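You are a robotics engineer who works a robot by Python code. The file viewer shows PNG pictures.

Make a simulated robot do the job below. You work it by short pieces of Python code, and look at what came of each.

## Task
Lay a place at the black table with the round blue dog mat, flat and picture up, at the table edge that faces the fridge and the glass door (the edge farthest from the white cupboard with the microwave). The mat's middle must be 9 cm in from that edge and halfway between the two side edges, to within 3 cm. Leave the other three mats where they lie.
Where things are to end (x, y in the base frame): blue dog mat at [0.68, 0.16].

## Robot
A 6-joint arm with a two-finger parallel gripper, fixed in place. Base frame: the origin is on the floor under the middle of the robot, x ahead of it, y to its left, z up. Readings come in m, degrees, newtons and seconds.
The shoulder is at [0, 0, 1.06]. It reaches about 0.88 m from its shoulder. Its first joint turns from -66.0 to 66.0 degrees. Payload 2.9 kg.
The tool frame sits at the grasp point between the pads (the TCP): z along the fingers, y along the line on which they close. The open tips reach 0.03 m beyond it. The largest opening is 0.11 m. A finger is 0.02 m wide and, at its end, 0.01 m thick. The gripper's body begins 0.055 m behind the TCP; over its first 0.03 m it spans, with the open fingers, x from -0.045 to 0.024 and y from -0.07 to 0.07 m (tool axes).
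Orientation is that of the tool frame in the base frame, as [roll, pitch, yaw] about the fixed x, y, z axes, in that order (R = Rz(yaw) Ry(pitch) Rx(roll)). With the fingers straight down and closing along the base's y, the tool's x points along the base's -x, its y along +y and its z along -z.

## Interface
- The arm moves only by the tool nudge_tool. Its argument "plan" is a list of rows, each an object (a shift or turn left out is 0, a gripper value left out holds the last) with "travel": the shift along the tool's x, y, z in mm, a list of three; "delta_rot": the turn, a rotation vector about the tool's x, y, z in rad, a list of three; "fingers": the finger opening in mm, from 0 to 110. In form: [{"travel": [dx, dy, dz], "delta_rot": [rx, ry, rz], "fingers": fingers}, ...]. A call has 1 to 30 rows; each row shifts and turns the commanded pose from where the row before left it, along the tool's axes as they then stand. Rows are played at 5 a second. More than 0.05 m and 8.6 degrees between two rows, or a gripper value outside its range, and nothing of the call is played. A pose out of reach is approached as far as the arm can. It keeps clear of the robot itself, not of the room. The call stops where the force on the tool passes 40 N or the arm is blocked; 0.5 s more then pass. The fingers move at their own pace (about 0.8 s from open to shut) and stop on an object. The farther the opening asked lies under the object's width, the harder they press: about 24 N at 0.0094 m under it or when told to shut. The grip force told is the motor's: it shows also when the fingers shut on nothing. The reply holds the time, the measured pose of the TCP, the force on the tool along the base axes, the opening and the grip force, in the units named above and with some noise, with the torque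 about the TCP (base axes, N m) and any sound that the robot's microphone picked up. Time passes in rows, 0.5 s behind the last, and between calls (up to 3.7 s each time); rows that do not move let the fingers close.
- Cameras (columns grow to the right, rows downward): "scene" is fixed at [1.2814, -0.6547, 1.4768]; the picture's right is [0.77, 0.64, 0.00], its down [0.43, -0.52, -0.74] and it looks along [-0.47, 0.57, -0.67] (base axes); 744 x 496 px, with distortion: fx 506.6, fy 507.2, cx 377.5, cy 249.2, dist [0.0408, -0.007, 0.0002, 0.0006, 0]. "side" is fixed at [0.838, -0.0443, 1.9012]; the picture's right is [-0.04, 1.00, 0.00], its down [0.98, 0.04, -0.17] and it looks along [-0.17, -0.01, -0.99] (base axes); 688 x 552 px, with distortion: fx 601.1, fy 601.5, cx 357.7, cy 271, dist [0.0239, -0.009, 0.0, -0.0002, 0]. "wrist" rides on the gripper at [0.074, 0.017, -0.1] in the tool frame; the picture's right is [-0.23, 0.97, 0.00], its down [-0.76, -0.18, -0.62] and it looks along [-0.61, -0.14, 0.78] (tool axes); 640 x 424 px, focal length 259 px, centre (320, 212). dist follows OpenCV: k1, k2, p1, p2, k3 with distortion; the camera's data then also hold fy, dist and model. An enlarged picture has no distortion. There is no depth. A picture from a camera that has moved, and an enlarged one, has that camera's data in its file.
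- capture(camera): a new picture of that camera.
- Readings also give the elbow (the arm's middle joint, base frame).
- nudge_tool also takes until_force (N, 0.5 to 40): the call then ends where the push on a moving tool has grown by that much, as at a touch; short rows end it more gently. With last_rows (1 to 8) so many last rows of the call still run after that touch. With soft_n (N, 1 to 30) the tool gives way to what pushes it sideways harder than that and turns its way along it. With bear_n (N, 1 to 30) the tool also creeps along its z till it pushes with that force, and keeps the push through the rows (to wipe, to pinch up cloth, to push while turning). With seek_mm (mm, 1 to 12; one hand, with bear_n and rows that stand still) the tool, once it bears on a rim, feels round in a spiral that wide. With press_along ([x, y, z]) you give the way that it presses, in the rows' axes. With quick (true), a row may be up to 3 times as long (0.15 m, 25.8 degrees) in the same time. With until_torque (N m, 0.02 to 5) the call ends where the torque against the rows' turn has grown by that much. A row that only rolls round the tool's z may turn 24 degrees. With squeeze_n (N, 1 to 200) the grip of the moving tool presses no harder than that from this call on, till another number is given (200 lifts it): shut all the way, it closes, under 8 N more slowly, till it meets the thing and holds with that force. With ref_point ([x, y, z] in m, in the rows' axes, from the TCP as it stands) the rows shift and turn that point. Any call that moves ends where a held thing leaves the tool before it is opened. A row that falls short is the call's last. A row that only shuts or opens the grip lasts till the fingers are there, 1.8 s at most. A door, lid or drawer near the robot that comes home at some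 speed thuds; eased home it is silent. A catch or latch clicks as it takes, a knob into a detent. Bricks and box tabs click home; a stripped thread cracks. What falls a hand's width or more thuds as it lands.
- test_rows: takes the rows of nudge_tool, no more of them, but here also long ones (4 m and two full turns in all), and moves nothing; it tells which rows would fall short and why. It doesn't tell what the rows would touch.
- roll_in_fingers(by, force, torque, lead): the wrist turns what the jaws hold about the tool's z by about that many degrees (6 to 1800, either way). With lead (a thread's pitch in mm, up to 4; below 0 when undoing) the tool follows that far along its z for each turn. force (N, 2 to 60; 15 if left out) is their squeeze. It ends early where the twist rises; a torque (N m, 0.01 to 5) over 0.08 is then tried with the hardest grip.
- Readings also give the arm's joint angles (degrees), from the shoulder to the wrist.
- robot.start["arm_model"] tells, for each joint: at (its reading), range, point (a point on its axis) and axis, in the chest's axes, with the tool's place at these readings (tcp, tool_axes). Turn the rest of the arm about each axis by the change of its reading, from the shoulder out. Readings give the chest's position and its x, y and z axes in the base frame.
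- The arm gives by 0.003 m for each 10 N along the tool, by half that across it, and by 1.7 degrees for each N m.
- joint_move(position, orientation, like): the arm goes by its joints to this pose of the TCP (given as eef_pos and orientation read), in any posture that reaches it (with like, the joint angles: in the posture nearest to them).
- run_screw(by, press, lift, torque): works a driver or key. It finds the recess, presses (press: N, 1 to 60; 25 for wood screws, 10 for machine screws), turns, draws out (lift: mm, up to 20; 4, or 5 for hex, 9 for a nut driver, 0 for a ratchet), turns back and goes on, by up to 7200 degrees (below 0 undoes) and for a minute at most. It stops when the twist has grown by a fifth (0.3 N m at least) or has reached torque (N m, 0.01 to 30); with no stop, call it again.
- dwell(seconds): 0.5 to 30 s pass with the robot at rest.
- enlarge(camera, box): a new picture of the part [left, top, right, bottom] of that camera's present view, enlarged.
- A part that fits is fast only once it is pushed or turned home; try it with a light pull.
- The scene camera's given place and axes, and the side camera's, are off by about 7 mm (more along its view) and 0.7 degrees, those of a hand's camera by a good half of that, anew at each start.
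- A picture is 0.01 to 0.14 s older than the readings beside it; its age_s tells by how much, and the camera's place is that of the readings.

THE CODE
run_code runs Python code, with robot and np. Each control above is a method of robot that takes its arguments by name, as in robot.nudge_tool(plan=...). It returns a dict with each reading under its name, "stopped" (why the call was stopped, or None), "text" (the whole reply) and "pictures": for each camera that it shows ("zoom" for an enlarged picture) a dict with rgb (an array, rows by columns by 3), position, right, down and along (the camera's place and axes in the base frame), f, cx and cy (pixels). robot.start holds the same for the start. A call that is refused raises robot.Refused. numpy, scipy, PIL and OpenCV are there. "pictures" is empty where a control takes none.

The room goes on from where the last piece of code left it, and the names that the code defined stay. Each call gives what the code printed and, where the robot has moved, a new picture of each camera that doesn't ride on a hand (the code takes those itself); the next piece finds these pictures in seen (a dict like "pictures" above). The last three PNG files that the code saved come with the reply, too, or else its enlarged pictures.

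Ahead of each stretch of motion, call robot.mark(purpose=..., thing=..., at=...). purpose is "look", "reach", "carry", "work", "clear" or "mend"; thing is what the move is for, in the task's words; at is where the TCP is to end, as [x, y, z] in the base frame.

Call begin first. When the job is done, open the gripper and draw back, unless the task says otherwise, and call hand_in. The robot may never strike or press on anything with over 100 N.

Request:
begin()

```text
The code runs in /workdir/runs/start0.
time_s: 0.0
eef_pos: [0.4233, 0.2275, 0.9937]
orientation: [-179.9, -0.1, 179.9]
ft_force: [-0.7, -0.1, -0.2]
moment: [-0.02, 0.0, 0.01]
opening: 0.1099
finger_force: 0.0
joint angles: [-28.3, 30.9, 0.0, 96.2, 0.0, 53.0, 28.2]
elbow: [0.1891, 0.102, 1.3592]
chest position: [0.0004, 0.0, 1.0599]
chest axes: [[1.0, 0.0, 0.0], [0.0, 1.0, 0.0], [0.0, 0.0, 1.0]]
at 0 s; pictures: scene, side
```

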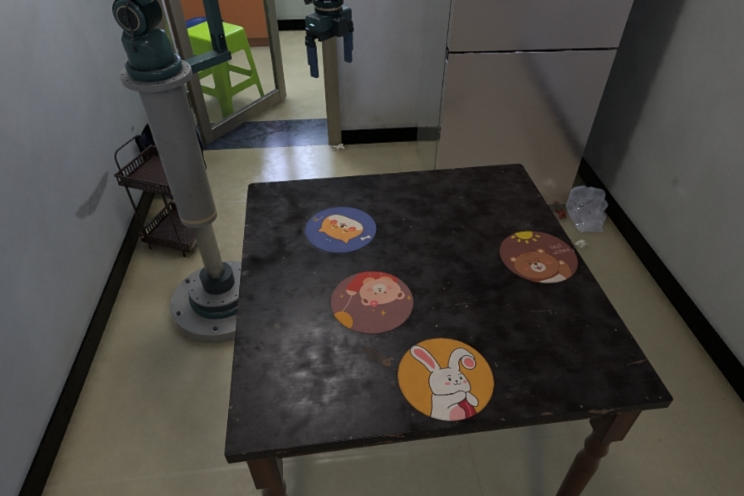

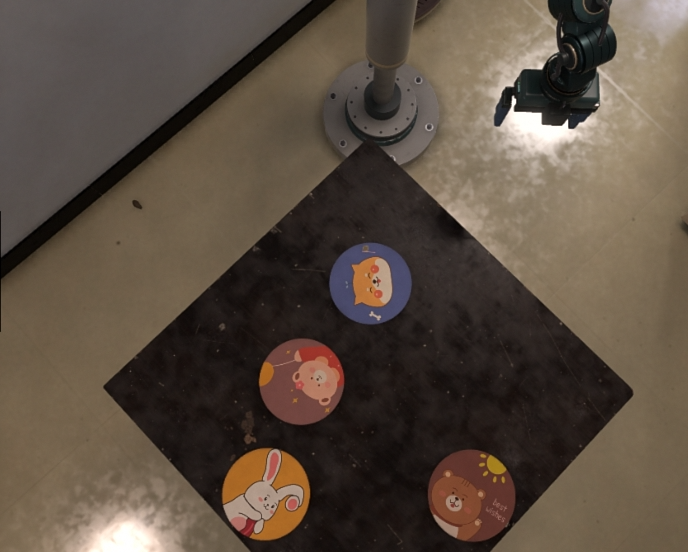

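```python
import numpy as np, cv2
from PIL import Image
print(robot.start.keys())
print(robot.start['text'])
print(robot.start['arm_model'])
for k,v in robot.start['pictures'].items():
    print(k,{a:b for a,b in v.items() if a!='rgb'})
z1=robot.enlarge(camera='side',box=[310,225,430,345])
z2=robot.enlarge(camera='scene',box=[280,185,400,275])
w=robot.capture(camera='wrist')
for z in (z1,z2,w):
    for k,v in z['pictures'].items(): print(k,v['rgb'].shape,{a:b for a,b in v.items() if a!='rgb'})
Image.fromarray(z1['pictures']['zoom']['rgb']).save('a.png')
Image.fromarray(z2['pictures']['zoom']['rgb']).save('b.png')
Image.fromarray(w['pictures']['wrist']['rgb']).save('c.png')
```

```text
dict_keys(['stopped', 'text', 'time_s', 'eef_pos', 'orientation', 'ft_force', 'moment', 'opening', 'finger_force', 'joint angles', 'elbow', 'chest position', 'chest axes', 'pictures', 'arm_model'])
time_s: 0.0
eef_pos: [0.4233, 0.2275, 0.9937]
orientation: [-179.9, -0.1, 179.9]
ft_force: [-0.7, -0.1, -0.2]
moment: [-0.02, 0.0, 0.01]
opening: 0.1099
finger_force: 0.0
joint angles: [-28.3, 30.9, 0.0, 96.2, 0.0, 53.0, 28.2]
elbow: [0.1891, 0.102, 1.3592]
chest position: [0.0004, 0.0, 1.0599]
chest axes: [[1.0, 0.0, 0.0], [0.0, 1.0, 0.0], [0.0, 0.0, 1.0]]
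{'at': [-28.25, 30.9, 0.0, 96.15, 0.0, 52.95, 28.25], 'range': [[-64.0, 64.0], [-84.0, 118.0], [0.0, 0.0], [2.0, 147.0], [-84.0, 84.0], [-115.0, 115.0], [-172.0, 172.0]], 'point': [[0.0, 0.0, -0.119], [0.0, 0.0, 0.0], [0.0498, 0.0268, 0.0945], [0.1881, 0.1011, 0.3002], [0.3808, 0.2046, 0.1714], [0.4234, 0.2275, 0.1349], [0.4234, 0.2275, 0.0689]], 'axis': [[0.0, 0.0, -1.0], [-0.4734, 0.8809, 0.0], [0.0, 0.0, 0.0], [-0.4734, 0.8809, 0.0], [-0.5307, -0.2852, -0.7981], [-0.4734, 0.8809, 0.0], [0.0, 0.0, -1.0]], 'slides': [False, False, False, False, False, False, False], 'tcp': [0.4234, 0.2275, -0.0661], 'tool_axes': [[-1.0, -0.0001, 0.0], [-0.0001, 1.0, 0.0], [0.0, 0.0, -1.0]]}
scene {'position': array([ 1.2814, -0.6547,  1.4768]), 'right': array([0.7717, 0.636 , 0.    ]), 'down': array([ 0.4292, -0.5208, -0.738 ]), 'along': array([-0.4693,  0.5695, -0.6749]), 'f': 506.6, 'cx': 377.5, 'cy': 249.2, 'fy': 507.2, 'dist': array([ 0.0408, -0.007 ,  0.0002,  0.0006,  0.    ]), 'model': 'radial', 'age_s': 0.085}
wrist {'position': array([0.3492, 0.2457, 1.0949]), 'right': array([ 2.264e-01,  9.741e-01, -8.000e-04]), 'down': array([ 0.7611, -0.1764,  0.6243]), 'along': array([ 0.6079, -0.1419, -0.7812]), 'f': 259.2, 'cx': 320.0, 'cy': 212.0, 'age_s': 0.083}
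side {'position': array([ 0.838 , -0.0443,  1.9012]), 'right': array([-0.0407,  0.9992,  0.    ]), 'down': array([ 0.985 ,  0.0401, -0.1677]), 'along': array([-0.1675, -0.0068, -0.9858]), 'f': 601.1, 'cx': 357.7, 'cy': 271.0, 'fy': 601.5, 'dist': array([ 0.0239, -0.009 ,  0.    , -0.0002,  0.    ]), 'model': 'radial', 'age_s': 0.079}
zoom (548, 688, 3) {'position': array([ 0.838 , -0.0443,  1.9012]), 'right': array([-0.0407,  0.9992,  0.    ]), 'down': array([ 0.985 ,  0.0401, -0.1677]), 'along': array([-0.1675, -0.0068, -0.9858]), 'f': 2747.3, 'cx': 287.6, 'cy': 209.8, 'age_s': 0.079}
zoom (500, 744, 3) {'position': array([ 1.2814, -0.6547,  1.4768]), 'right': array([0.7717, 0.636 , 0.    ]), 'down': array([ 0.4292, -0.5208, -0.738 ]), 'along': array([-0.4693,  0.5695, -0.6749]), 'f': 2820.5, 'cx': 580.4, 'cy': 356.7, 'age_s': 0.085}
wrist (424, 640, 3) {'position': array([0.3492, 0.2457, 1.0949]), 'right': array([ 2.264e-01,  9.741e-01, -8.000e-04]), 'down': array([ 0.7611, -0.1764,  0.6243]), 'along': array([ 0.6079, -0.1419, -0.7812]), 'f': 259.2, 'cx': 320.0, 'cy': 212.0, 'age_s': 0.083}
at 0 s; pictures: a.png, b.png, c.png
```

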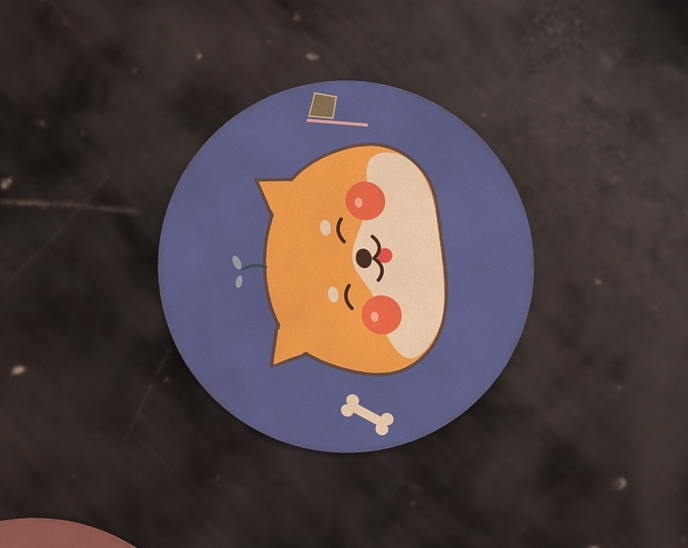

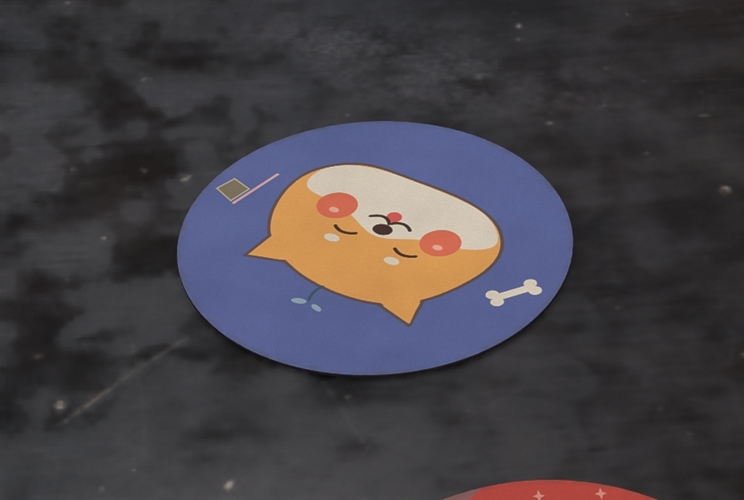

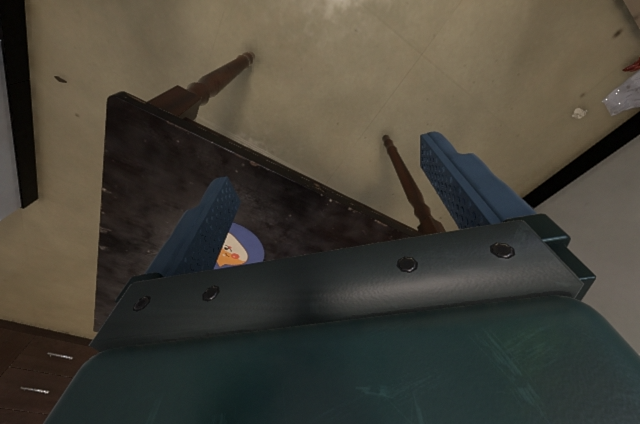

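```python
def ray(c,p):
    K=np.array([[c['f'],0,c['cx']],[0,c.get('fy',c['f']),c['cy']],[0,0,1.]])
    d=np.array(c.get('dist',np.zeros(5)),float)
    u=cv2.undistortPoints(np.array(p,float).reshape(-1,1,2),K,d).reshape(-1,2)
    r=u[:,:1]*c['right']+u[:,1:]*c['down']+c['along']
    return r/np.linalg.norm(r,axis=1,keepdims=True)
def onz(c,p,z):
    r=ray(c,p); return c['position']+r*((z-c['position'][2])/r[:,2:])
def tri(cs,ps):
    A=np.zeros((3,3));b=np.zeros(3);rs=[]
    for c,p in zip(cs,ps):
        r=ray(c,p)[0];M=np.eye(3)-np.outer(r,r);A+=M;b+=M@c['position'];rs.append(M)
    x=np.linalg.solve(A,b)
    return x.round(4),[round(float(np.linalg.norm(M@(x-c['position']))),4) for M,c in zip(rs,cs)]
S=robot.start['pictures']['scene'];D=robot.start['pictures']['side'];W=w['pictures']['wrist']
for a,b in [((249,184),(369,138)),((521,164),(634,393)),((226,455),(103,387))]:
    print(tri([S,D],[a,b]))
Z1=z1['pictures']['zoom'];Z2=z2['pictures']['zoom']
for a,b in [((364,258),(382,229)),((365,201),(337,205)),((381,315),(440,243)),((367,414),(514,293)),((323,105),(232,188))]:
    print(tri([Z1,Z2],[a,b]))
ims=[]
zs={}
for name,cam,box in [('s1','scene',[219,164,279,204]),('s2','scene',[491,144,551,184]),('s3','scene',[196,435,256,475]),('d1','side',[339,118,399,166]),('d2','side',[600,369,660,417]),('d3','side',[78,363,138,411])]:
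    z=robot.enlarge(camera=cam,box=box)['pictures']['zoom'];zs[name]=z
Image.fromarray(np.hstack([zs[k]['rgb'] for k in ['s1','s2','s3']])).save('a.png')
Image.fromarray(np.hstack([zs[k]['rgb'] for k in ['d1','d2','d3']])).save('b.png')
print([z['rgb'].shape for z in zs.values()])
```

```text
(array([ 0.3599, -0.0425,  0.7312]), [0.003, 0.003])
(array([0.8482, 0.4782, 0.7321]), [0.0051, 0.0051])
(array([ 0.8822, -0.5243,  0.7389]), [0.0, 0.0])
(array([ 0.6575, -0.0206,  0.7368]), [0.0029, 0.0029])
(array([ 0.6327, -0.0211,  0.7369]), [0.0029, 0.0029])
(array([ 0.6819, -0.0124,  0.7371]), [0.0029, 0.0029])
(array([ 0.7246, -0.0167,  0.7368]), [0.0026, 0.0026])
(array([ 0.5914, -0.0407,  0.7368]), [0.0028, 0.0028])
[(500, 744, 3), (500, 744, 3), (500, 744, 3), (548, 688, 3), (548, 688, 3), (548, 688, 3)]
at 0 s; pictures: none, as the robot has not moved
```

View /workdir/runs/start0/a.png

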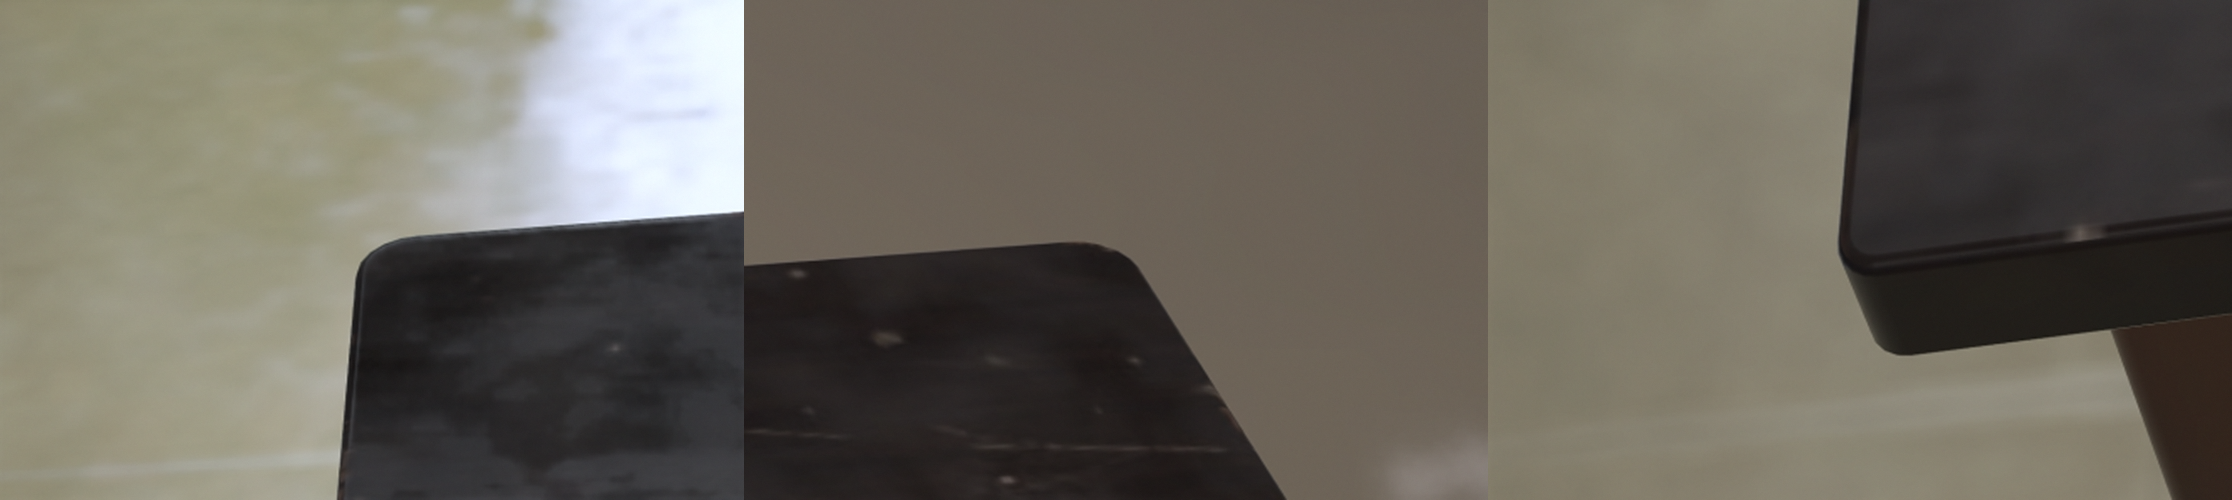

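View /workdir/runs/start0/b.png

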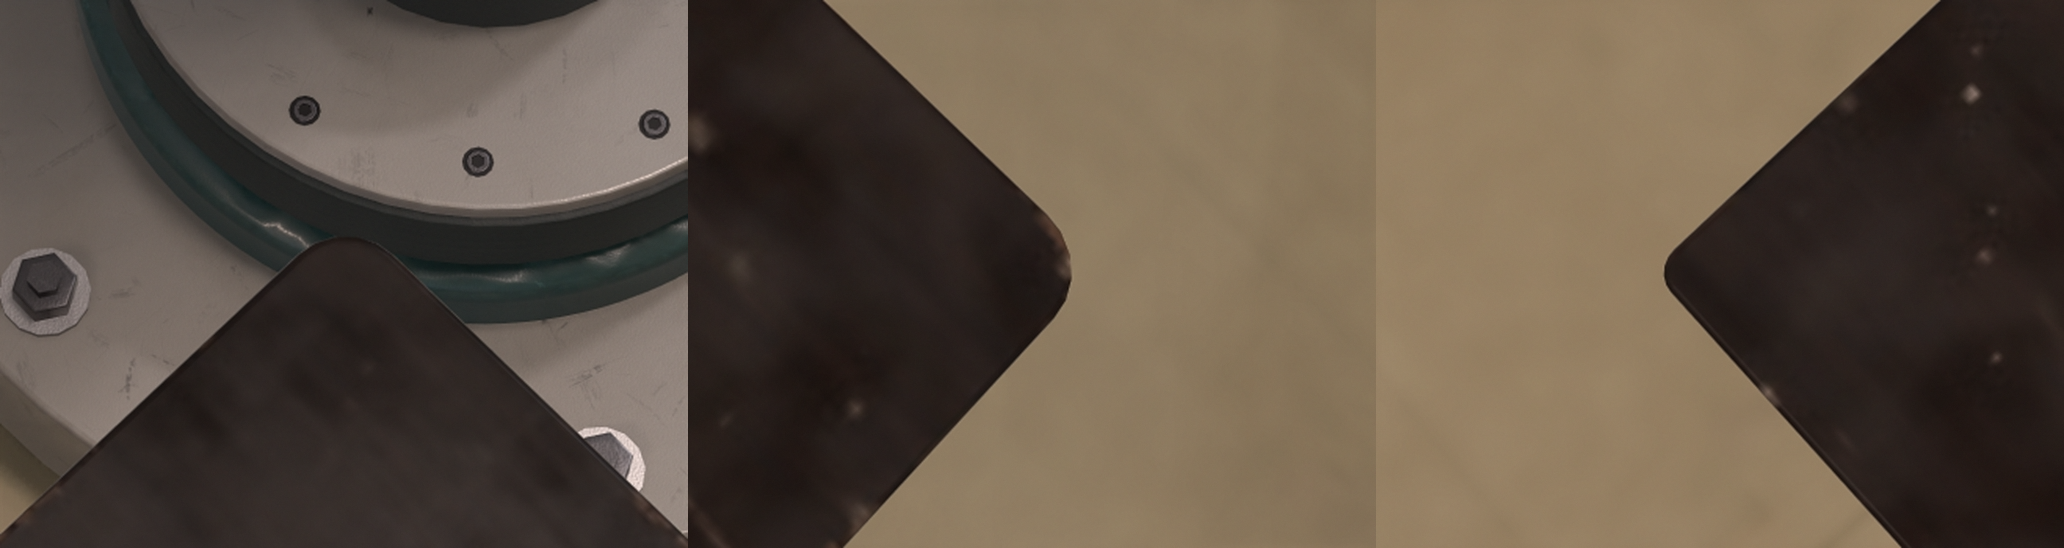

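```python
cs=[]
for s,d,a,b in [('s1','d1',(359,240),(345,204)),('s2','d2',(378,238),(411,269)),('s3','d3',(349,277),(276,270))]:
    x=tri([zs[s],zs[d]],[a,b]);print(x,onz(zs[s],a,.735),onz(zs[d],b,.735));cs.append(x[0])
A,B,C=cs
e=(B-A)[:2];L=np.linalg.norm(e);e/=L;n=np.array([e[1],-e[0]])
print(L,e,n,(A+B)[:2]/2+.09*n)
def fit(c,z=.737,mask=None):
    rgb=cv2.GaussianBlur(c['rgb'],(3,3),0).astype(int)
    m=((rgb[...,2]-rgb[...,0]>18)&(rgb[...,2]-rgb[...,1]>18)).astype(np.uint8)
    con,_=cv2.findContours(m,cv2.RETR_EXTERNAL,cv2.CHAIN_APPROX_NONE)
    k=max(con,key=cv2.contourArea).reshape(-1,2)
    P=onz(c,k,z)[:,:2]
    rng=np.random.default_rng(0);best=None
    def circ(P):
        s=np.linalg.lstsq(np.c_[2*P,np.ones(len(P))],(P**2).sum(1),rcond=None)[0]
        return s[:2],np.sqrt(s[2]+s[:2]@s[:2])
    for i in range(500):
        c0,r=circ(P[rng.choice(len(P),3,replace=False)])
        ok=abs(np.linalg.norm(P-c0,axis=1)-r)<.0012
        if best is None or ok.sum()>best.sum():best=ok
    return circ(P[best]),best.mean()
print(fit(Z1),fit(Z2))
print('pink',onz(D,(302,382),.737),'bear',onz(D,(472,496),.737),'rabbit',onz(D,(266,494),.737))
z=robot.enlarge(camera='scene',box=[315,235,375,265])
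Image.fromarray(z['pictures']['zoom']['rgb']).save('a.png')
z=robot.enlarge(camera='scene',box=[280,0,390,90]);ZG=z['pictures']['zoom']
Image.fromarray(z['pictures']['zoom']['rgb']).save('b.png')
z=robot.enlarge(camera='side',box=[485,50,615,150]);ZG2=z['pictures']['zoom']
Image.fromarray(z['pictures']['zoom']['rgb']).save('c.png')
```

```text
(array([ 0.3557, -0.0424,  0.7317]), [0.0028, 0.0028]) [[ 0.35697489 -0.04640607  0.735     ]] [[ 0.35928443 -0.04044045  0.735     ]]
(array([0.8474, 0.4813, 0.7333]), [0.0049, 0.0049]) [[0.84483762 0.47479833 0.735     ]] [[0.85153985 0.48342192 0.735     ]]
(array([ 0.8816, -0.5274,  0.7364]), [0.0003, 0.0003]) [[ 0.88062559 -0.5273553   0.735     ]] [[ 0.88183396 -0.52775501  0.735     ]]
0.7183526849674887 [0.68448272 0.72902908] [ 0.72902908 -0.68448272] [0.66716262 0.15784656]
((array([ 0.66277198, -0.02658449]), np.float64(0.08008116096192908)), np.float64(1.0)) ((array([ 0.65817447, -0.02978122]), np.float64(0.08003959472086611)), np.float64(1.0))
pink [[ 0.85843852 -0.14952247  0.737     ]] bear [[1.05104981 0.17498484 0.737     ]] rabbit [[ 1.06304884 -0.20412009  0.737     ]]
at 0 s; pictures: a.png, b.png, c.png
```

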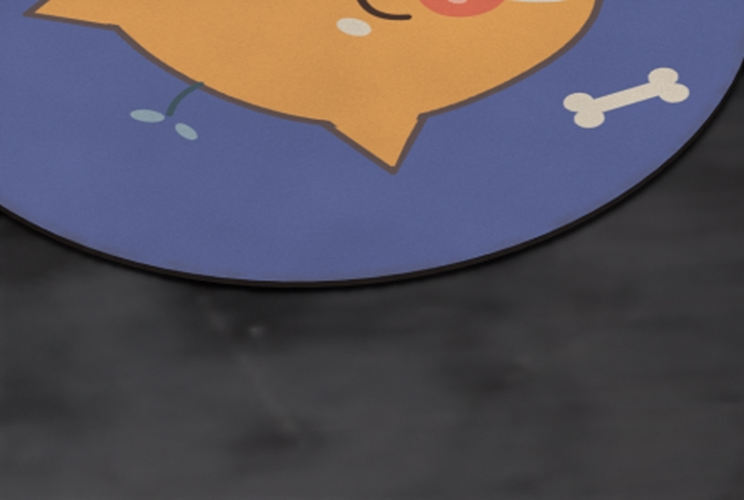

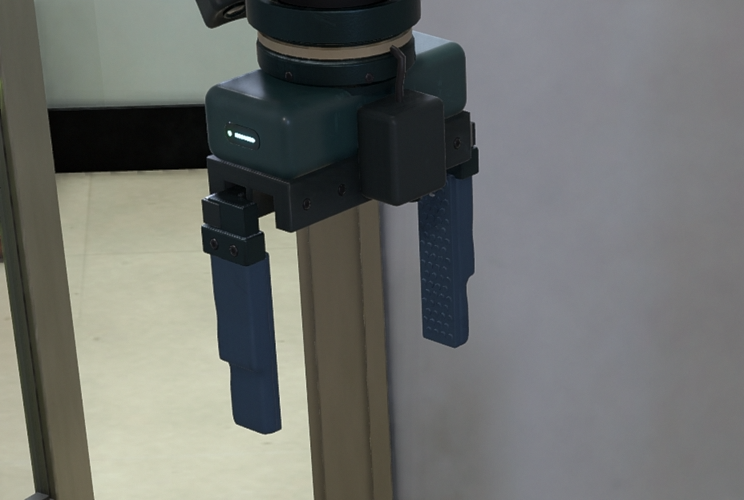

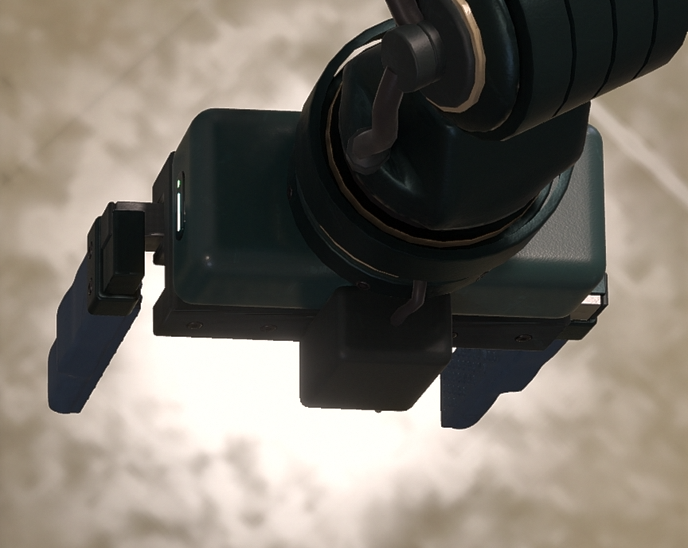

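```python
from scipy.spatial.transform import Rotation as Rot
def proj(c,P):
    d=np.array(P)-c['position'];z=d@c['along']
    return np.array([c['f']*(d@c['right'])/z+c['cx'],c['f']*(d@c['down'])/z+c['cy']])
print('finger L tip inner front, true [.4333,.1725,.9637]',tri([ZG,ZG2],[(281,430),(80,413)]))
print('finger R tip inner front, true [.4333,.2825,.9637]',tri([ZG,ZG2],[(456,349),(441,428)]))
wz=robot.enlarge(camera='wrist',box=[195,210,285,275])['pictures']['zoom']
wc=robot.enlarge(camera='wrist',box=[80,70,170,130])['pictures']['zoom']
Image.fromarray(np.hstack([wz['rgb'],wc['rgb']])).save('w.png')
print(fit(wz))
print(onz(W,[(200,125),(410,229),(104,150),(96,300)],.735))
def Rof(r): return Rot.from_euler('xyz',r['orientation'],degrees=True).as_matrix()
R0=np.diag([-1.,1,-1])
def rows_path(pts,fing=None):
    out=[]
    for i,(a,b) in enumerate(zip(pts[:-1],pts[1:])):
        r={'travel':(R0.T@(np.array(b)-np.array(a))*1000).round(3).tolist()}
        if fing is not None:r['fingers']=fing
        out.append(r)
    return out
p0=np.array(robot.start['eef_pos'])
print(robot.test_rows(plan=rows_path([p0,[.668,-.026,.79],[.668,-.026,.765],[.676,.16,.765],[.62,.2,.95]]))['text'])
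```

```text
finger L tip inner front, true [.4333,.1725,.9637] (array([0.4202, 0.1735, 0.9522]), [0.0039, 0.0039])
finger R tip inner front, true [.4333,.2825,.9637] (array([0.4201, 0.2867, 0.9516]), [0.0042, 0.0042])
((array([ 1.00869574, -0.0199929 ]), np.float64(0.2814766136871993)), np.float64(0.3295553618134263))
[[ 0.43918579  0.05176772  0.735     ]
 [ 0.70710582  0.33549356  0.735     ]
 [ 0.44099954 -0.10707495  0.735     ]
 [ 0.77372311 -0.41490982  0.735     ]]
would fall short: row 3, 4 (row 3: the arm is stretched; short by 0.08 m and 0.0 degrees; another posture of the arm reaches the last pose)
at 0 s; pictures: scene, side, w.png
```

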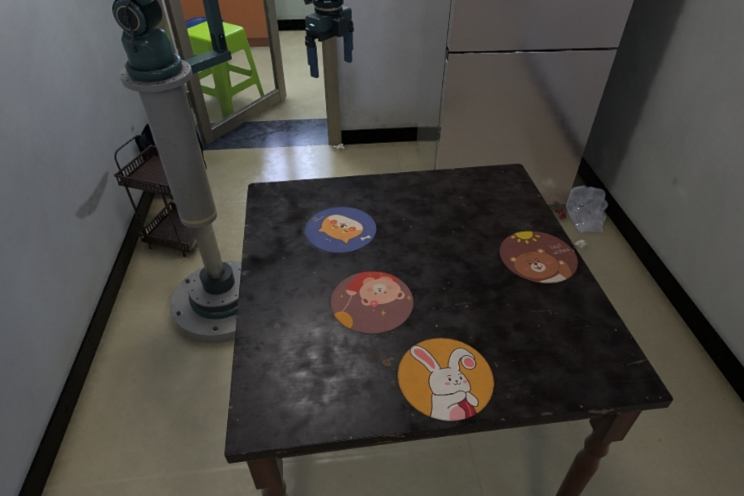

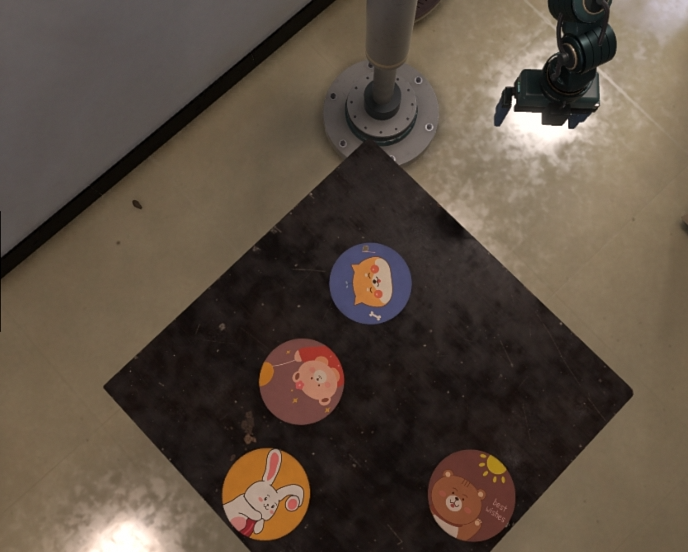

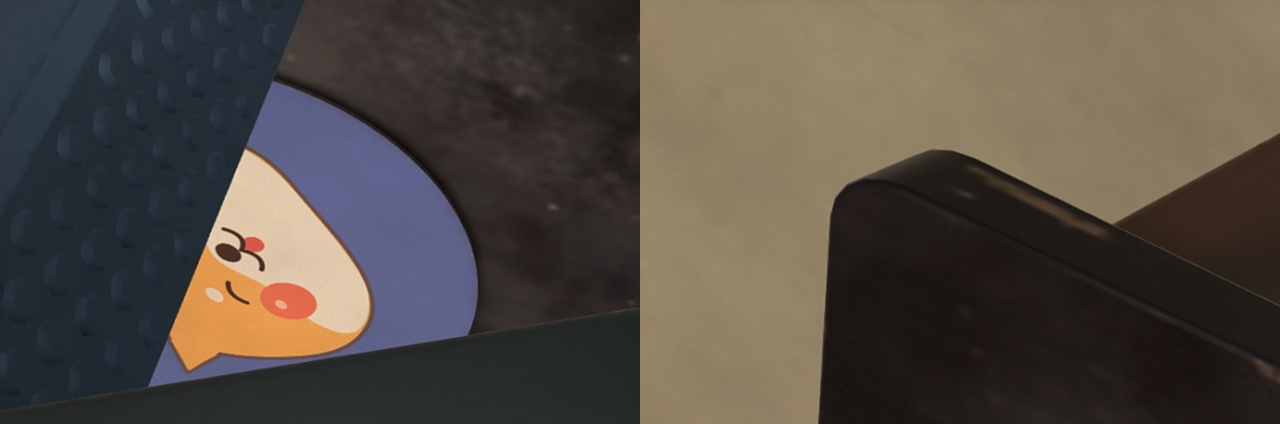

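```python
from scipy.optimize import least_squares
def adj(c,q):
    R=Rot.from_rotvec(q[3:]).as_matrix();d=dict(c)
    d['position']=c['position']+q[:3]
    for k in('right','down','along'):d[k]=R@c[k]
    return d
# (camera id, picture, pixel, sigma in rad)
obs={'A':[(0,zs['s1'],(359,240)),(1,zs['d1'],(345,204)),(2,wc,(832-640,158))],
'B':[(0,zs['s2'],(378,238)),(1,zs['d2'],(411,269))],
'C':[(0,zs['s3'],(349,277)),(1,zs['d3'],(276,270))],
'nose':[(1,Z1,(364,258)),(0,Z2,(382,229)),(2,wz,(228,253))],
'cheek':[(1,Z1,(381,315)),(0,Z2,(440,243)),(2,wz,(288,302))]}
known=[([.4333,.1725,.9647],[(0,ZG,(281,430)),(1,ZG2,(80,413))]),([.4333,.2825,.9647],[(0,ZG,(456,349)),(1,ZG2,(441,428))])]
def res(x):
    q=x[:18].reshape(3,6);P=x[18:].reshape(-1,3);r=[]
    for i,s in enumerate((1,1,.55)): r+=list(q[i,:3]/(.005*s))+list(q[i,3:]/(np.radians(.5)*s))
    for p,o in list(zip(P,obs.values()))+known:
        for i,c,u in o: r+=list((proj(adj(c,q[i]),p)-u)/c['f']/(.003 if i==2 else .001))
    return r
x0=np.r_[np.zeros(18),np.concatenate([tri([o[1] for o in v],[o[2] for o in v])[0] for v in obs.values()])]
sol=least_squares(res,x0);Q=sol.x[:18].reshape(3,6);P=sol.x[18:].reshape(-1,3)
print(sol.cost,Q.round(4),P.round(4),sep='\n')
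zt=P[3,2];print(fit(adj(Z1,Q[1]),zt),fit(adj(Z2,Q[0]),zt))
e=(P[1]-P[0])[:2];e/=np.linalg.norm(e);n=np.array([e[1],-e[0]]);print('target',(P[0]+P[1])[:2]/2+.09*n)
th=np.radians(20)
R1=Rot.from_rotvec([0,-th,0]).as_matrix()@R0;print(R1.round(3))
def mkrows(poses,fing=None):
    out=[]
    for i,((a,Ra),(b,Rb)) in enumerate(zip(poses[:-1],poses[1:])):
        r={'travel':(Ra.T@(np.array(b)-np.array(a))*1000).round(3).tolist(),'delta_rot':Rot.from_matrix(Ra.T@Rb).as_rotvec().round(6).tolist()}
        if fing is not None:r['fingers']=fing
        out.append(r)
    return out
print(robot.test_rows(plan=mkrows([(p0,R0),([.668,-.026,.80],R1),([.668,-.026,.765],R1),([.68,.16,.765],R1),([.67,.16,.83],R1),([.56,.2,.96],R1)]))['text'])
```

```text
2.4772626173031136
[[ 0.0007  0.002   0.001   0.006  -0.0003 -0.0061]
 [-0.0005 -0.0003 -0.0029  0.0016 -0.0041  0.0029]
 [-0.0014 -0.0012  0.0017 -0.0027  0.0013 -0.0005]]
[[ 0.3702 -0.04    0.746 ]
 [ 0.8542  0.4793  0.7455]
 [ 0.8869 -0.5201  0.7454]
 [ 0.666  -0.0182  0.7488]
 [ 0.69   -0.0101  0.7488]]
((array([ 0.66925715, -0.02573731]), np.float64(0.07900095996123681)), np.float64(1.0)) ((array([ 0.66898418, -0.02572387]), np.float64(0.07947600082044838)), np.float64(1.0))
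target [0.67802086 0.15831526]
[[-0.94   0.     0.342]
 [ 0.     1.     0.   ]
 [-0.342  0.    -0.94 ]]
every row is in reach
at 0 s; pictures: scene, side
```

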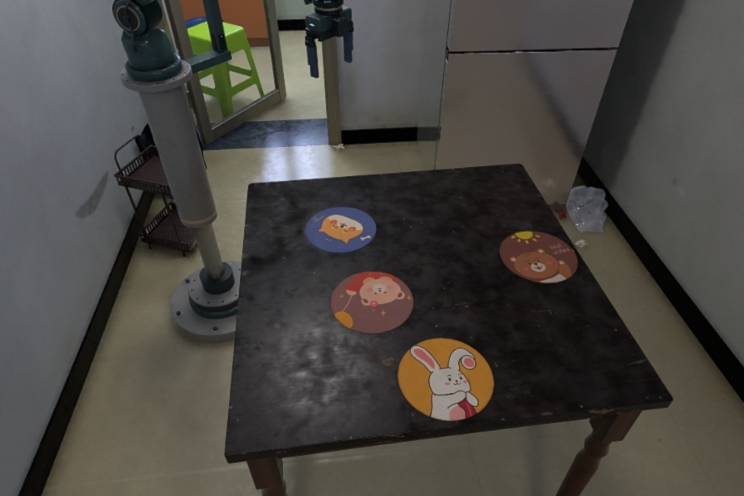

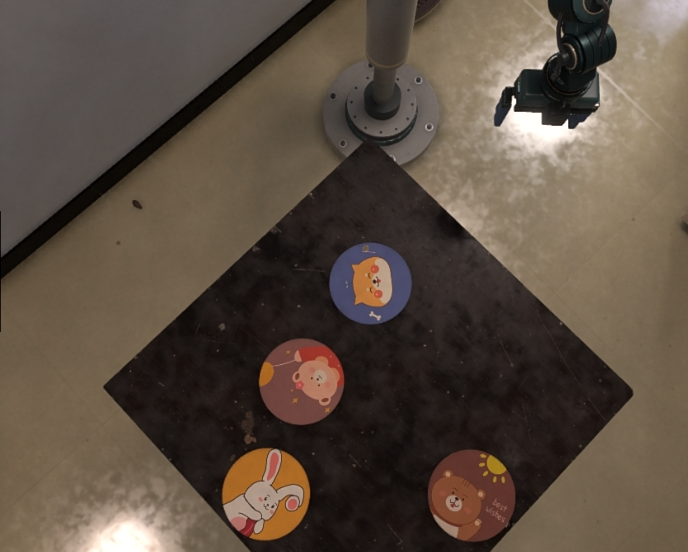

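```python
def bez(ps,t):
    ps=[np.array(p,float) for p in ps]
    while len(ps)>1: ps=[a+(b-a)*t for a,b in zip(ps[:-1],ps[1:])]
    return ps[0]
ease=lambda u:u*u*(3-2*u)
pa=np.array([.668,-.026,.798])
N=15
poses=[]
for i in range(N+1):
    t=ease(i/N)
    poses.append((bez([p0,[.58,.07,.93],[.668,-.026,.88],pa],t),Rot.from_rotvec([0,-th*ease(min(1,i/(N-2))),0]).as_matrix()@R0))
plan=mkrows(poses,60)
print(max(np.linalg.norm(r['travel']) for r in plan), robot.test_rows(plan=plan)['text'])
robot.mark(purpose='reach',thing='blue dog mat',at=[.668,-.026,.78])
r=robot.nudge_tool(plan=plan);print(r['text'])
w=robot.capture(camera='wrist')['pictures']['wrist'];Image.fromarray(w['rgb']).save('w.png')
```

```text
48.116560402838445 every row is in reach
time_s: 3.4
eef_pos: [0.6672, -0.0267, 0.7975]
orientation: [180.0, 20.0, -179.9]
ft_force: [1.2, -0.1, 0.4]
moment: [0.01, 0.01, 0.0]
opening: 0.0599
finger_force: 0.1
joint angles: [2.6, 67.1, 0.0, 65.4, -1.0, 27.6, -2.0]
elbow: [0.3514, -0.0157, 1.1753]
joints allow a turn about the tool's z of: [170.0, -170.0]
chest position: [0.0004, 0.0, 1.0599]
chest axes: [[1.0, 0.0, 0.0], [0.0, 1.0, 0.0], [0.0, 0.0, 1.0]]
at 3 s; pictures: scene, side, w.png
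```

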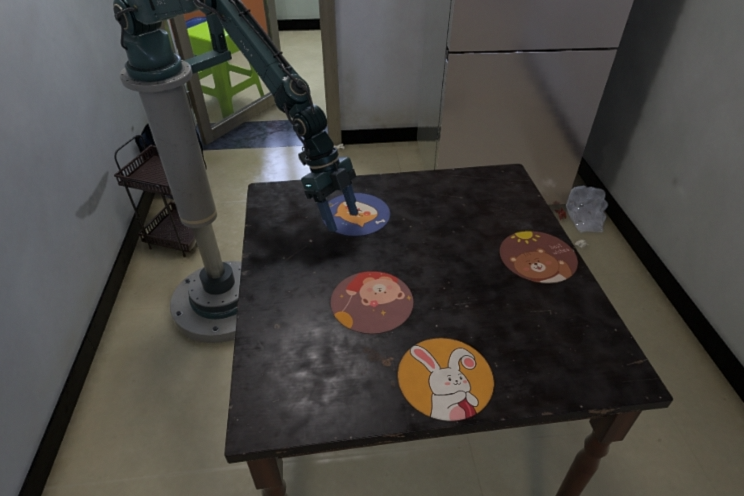

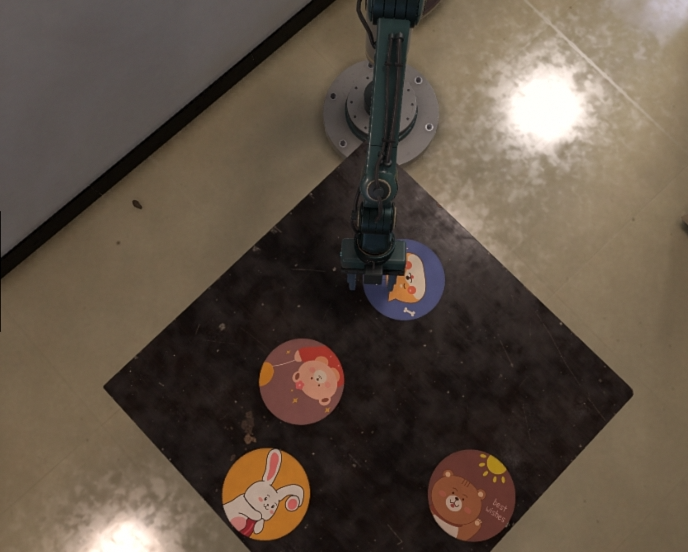

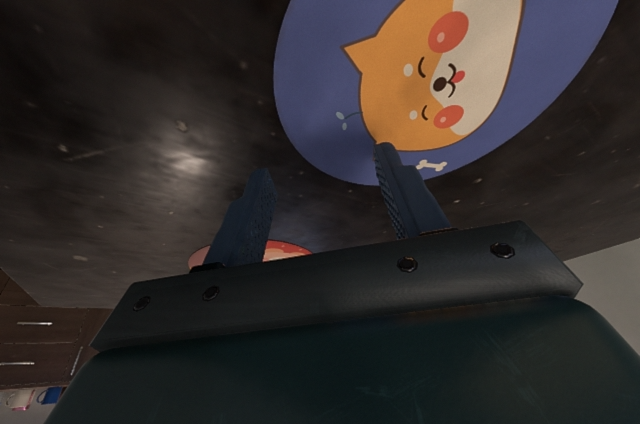

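```python
def fit2(c,z,R=.0793):
    rgb=cv2.GaussianBlur(c['rgb'],(3,3),0).astype(int)
    m=((rgb[...,2]-rgb[...,0]>18)&(rgb[...,2]-rgb[...,1]>18)).astype(np.uint8)
    con,_=cv2.findContours(m,cv2.RETR_EXTERNAL,cv2.CHAIN_APPROX_NONE)
    k=np.vstack([q.reshape(-1,2) for q in con if cv2.contourArea(q)>300])
    P=onz(c,k,z)[:,:2];rng=np.random.default_rng(0);best=None
    def circ(P):
        s=np.linalg.lstsq(np.c_[2*P,np.ones(len(P))],(P**2).sum(1),rcond=None)[0]
        return s[:2],np.sqrt(s[2]+s[:2]@s[:2])
    for i in range(3000):
        c0,r=circ(P[rng.choice(len(P),3,replace=False)])
        if abs(r-R)>.012: continue
        ok=abs(np.linalg.norm(P-c0,axis=1)-r)<.0008
        if best is None or ok.sum()>best.sum():best=ok
    c0,r=circ(P[best]);return c0.round(4),round(r,4),round(best.mean(),2)
a=robot.enlarge(camera='side',box=[330,220,470,335])['pictures']['zoom']
b=robot.enlarge(camera='scene',box=[290,170,410,250])['pictures']['zoom']
w=robot.capture(camera='wrist')['pictures']['wrist']
print(fit2(adj(a,Q[1]),zt),fit2(adj(b,Q[0]),zt),fit2(adj(w,Q[2]),zt))
Image.fromarray(a['rgb']).save('a.png');Image.fromarray(b['rgb']).save('b.png');Image.fromarray(w['rgb']).save('w.png')
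```

```text
(array([0.659 , 0.0383]), np.float64(0.0789), np.float64(0.54)) (array([0.6588, 0.0377]), np.float64(0.0793), np.float64(0.37)) (array([0.6549, 0.0347]), np.float64(0.0766), np.float64(0.39))
at 3 s; pictures: a.png, b.png, w.png
```

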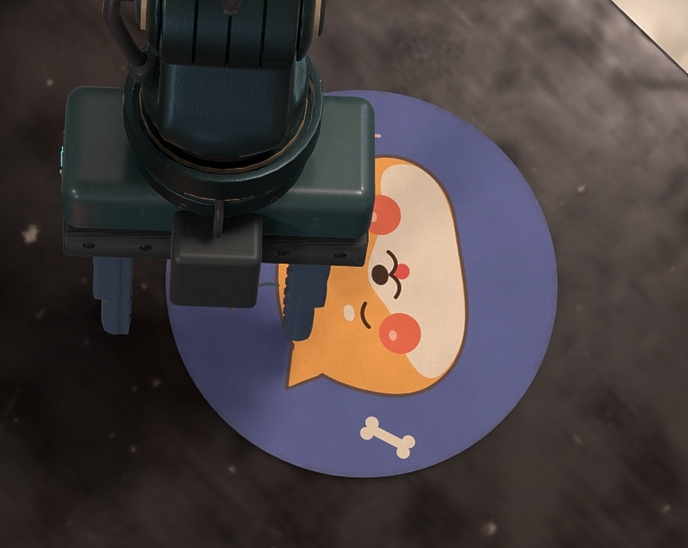

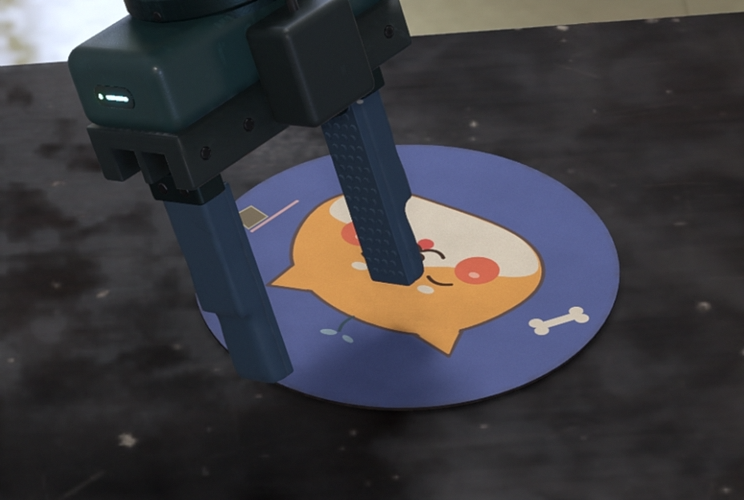

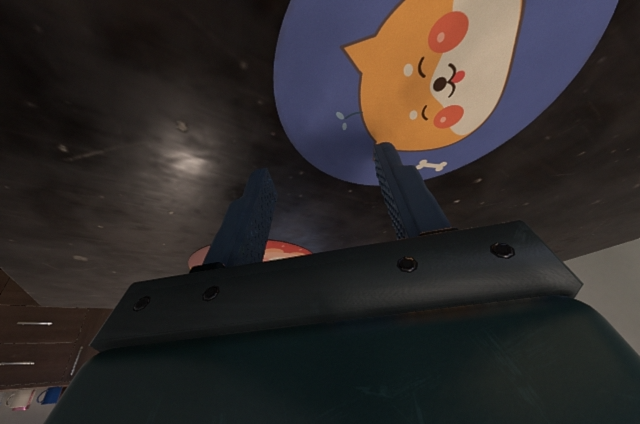

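```python
pb=np.array([.658,.038,.792])
robot.mark(purpose='reach',thing='blue dog mat',at=[.658,.038,.779])
N=5
r=robot.nudge_tool(plan=mkrows([(bez([pa,[.660,.025,.799],pb],ease(i/N)),R1) for i in range(N+1)]));print(r['text'])
w=robot.capture(camera='wrist')['pictures']['wrist'];f=fit2(adj(w,Q[2]),zt);print(f)
if np.linalg.norm(f[0]-pb[:2])<.015:
    r=robot.nudge_tool(plan=mkrows([(pb-[0,0,.002*i],R1) for i in range(13)]),until_force=3);print(r['text'])
w=robot.capture(camera='wrist')['pictures']['wrist'];Image.fromarray(w['rgb']).save('w.png')
b=robot.enlarge(camera='scene',box=[290,170,410,250])['pictures']['zoom'];Image.fromarray(b['rgb']).save('b.png')
print(fit2(adj(b,Q[0]),zt),fit2(adj(w,Q[2]),zt))
```

```text
time_s: 4.7
eef_pos: [0.6571, 0.0385, 0.791]
orientation: [180.0, 20.0, -179.9]
ft_force: [0.4, -0.5, 0.5]
moment: [0.0, 0.0, -0.03]
opening: 0.0599
finger_force: 0.0
joint angles: [-3.8, 66.5, 0.0, 68.4, 1.4, 25.2, 2.9]
elbow: [0.3482, 0.0248, 1.1796]
joints allow a turn about the tool's z of: [170.0, -170.0]
chest position: [0.0004, 0.0, 1.0599]
chest axes: [[1.0, 0.0, 0.0], [0.0, 1.0, 0.0], [0.0, 0.0, 1.0]]
(array([0.6568, 0.0391]), np.float64(0.0771), np.float64(0.34))
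time_s: 6.9
eef_pos: [0.6586, 0.0389, 0.7789]
orientation: [180.0, 19.9, -179.9]
ft_force: [-0.8, 0.6, 1.0]
moment: [0.0, 0.0, 0.01]
opening: 0.0599
finger_force: 0.0
joint angles: [-3.8, 67.8, 0.0, 67.8, 1.4, 24.5, 2.9]
elbow: [0.3502, 0.0237, 1.1715]
joints allow a turn about the tool's z of: [170.0, -170.0]
chest position: [0.0004, 0.0, 1.0599]
chest axes: [[1.0, 0.0, 0.0], [0.0, 1.0, 0.0], [0.0, 0.0, 1.0]]
stopped in row 9: the force on the tool changed by as much as was asked; the commanded pose now lies on the row's line, as far along as the tool got
(array([0.6587, 0.0388]), np.float64(0.0793), np.float64(0.39)) (array([0.6559, 0.0373]), np.float64(0.0769), np.float64(0.41))
at 7 s; pictures: scene, side, w.png, b.png
```

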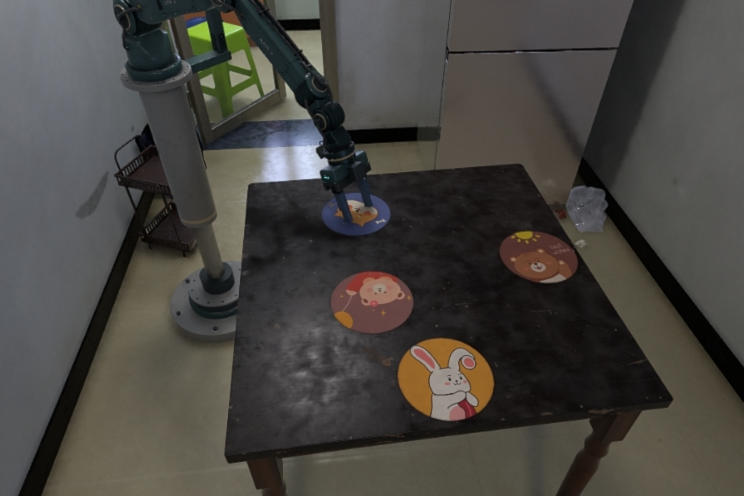

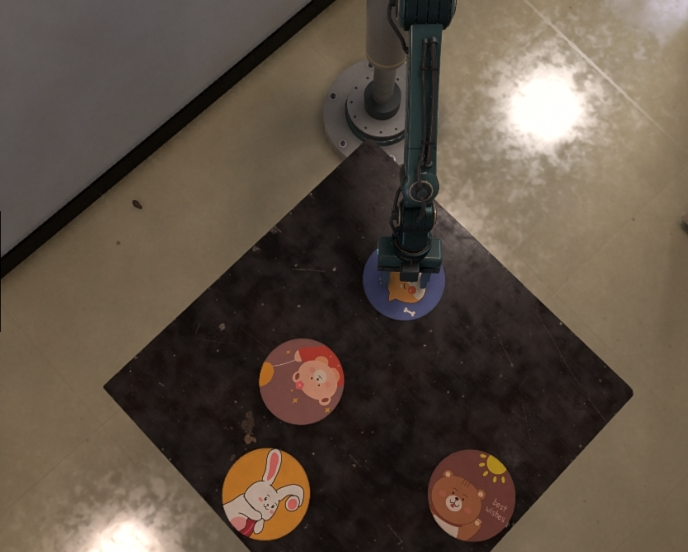

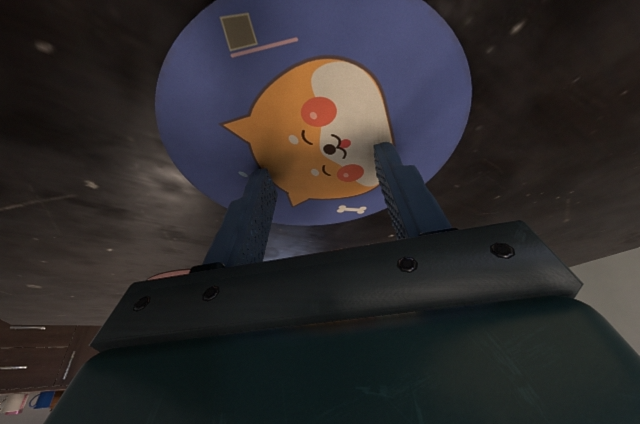

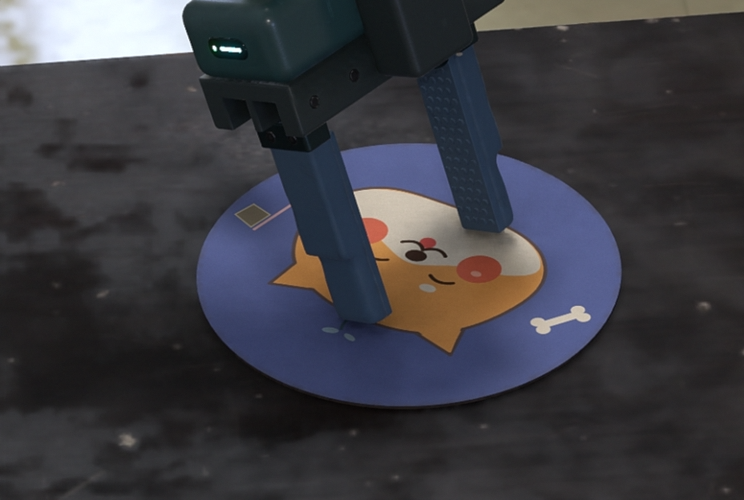

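```python
pc=np.array(r['eef_pos']);d=np.array([.679-.6587,.159-.0388,0])
robot.mark(purpose='carry',thing='blue dog mat',at=(pc+d).round(4).tolist())
N=14
plan=[{'travel':[0,0,0]}]*2+mkrows([(pc+d*ease(i/N),R1) for i in range(N+1)])
r=robot.nudge_tool(plan=plan,bear_n=5,press_along=(R1.T@[0,0,-1]).round(4).tolist());print(r['text'])
w=robot.capture(camera='wrist')['pictures']['wrist'];Image.fromarray(w['rgb']).save('w.png')
b=robot.enlarge(camera='scene',box=[325,150,445,230])['pictures']['zoom'];Image.fromarray(b['rgb']).save('b.png')
a=robot.enlarge(camera='side',box=[390,225,540,345])['pictures']['zoom'];Image.fromarray(a['rgb']).save('a.png')
print(fit2(adj(a,Q[1]),zt),fit2(adj(b,Q[0]),zt),fit2(adj(w,Q[2]),zt))
```

```text
time_s: 10.4
eef_pos: [0.6777, 0.1568, 0.7805]
orientation: [-179.9, 20.1, 179.9]
ft_force: [0.1, -3.4, 5.3]
moment: [-0.04, 0.01, -0.01]
opening: 0.0598
finger_force: 0.1
joint angles: [-15.1, 74.5, 0.0, 52.0, 6.3, 33.9, 10.7]
elbow: [0.3489, 0.0933, 1.1299]
joints allow a turn about the tool's z of: [160.0, -180.0]
chest position: [0.0003, -0.0001, 1.0599]
chest axes: [[1.0, 0.0, 0.0001], [0.0, 1.0, 0.0001], [-0.0001, -0.0001, 1.0]]
(array([0.6786, 0.1545]), np.float64(0.0788), np.float64(0.54)) (array([0.6785, 0.1545]), np.float64(0.0793), np.float64(0.4)) (array([0.6761, 0.154 ]), np.float64(0.0765), np.float64(0.4))
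at 10 s; pictures: scene, side, w.png, b.png, a.png
```

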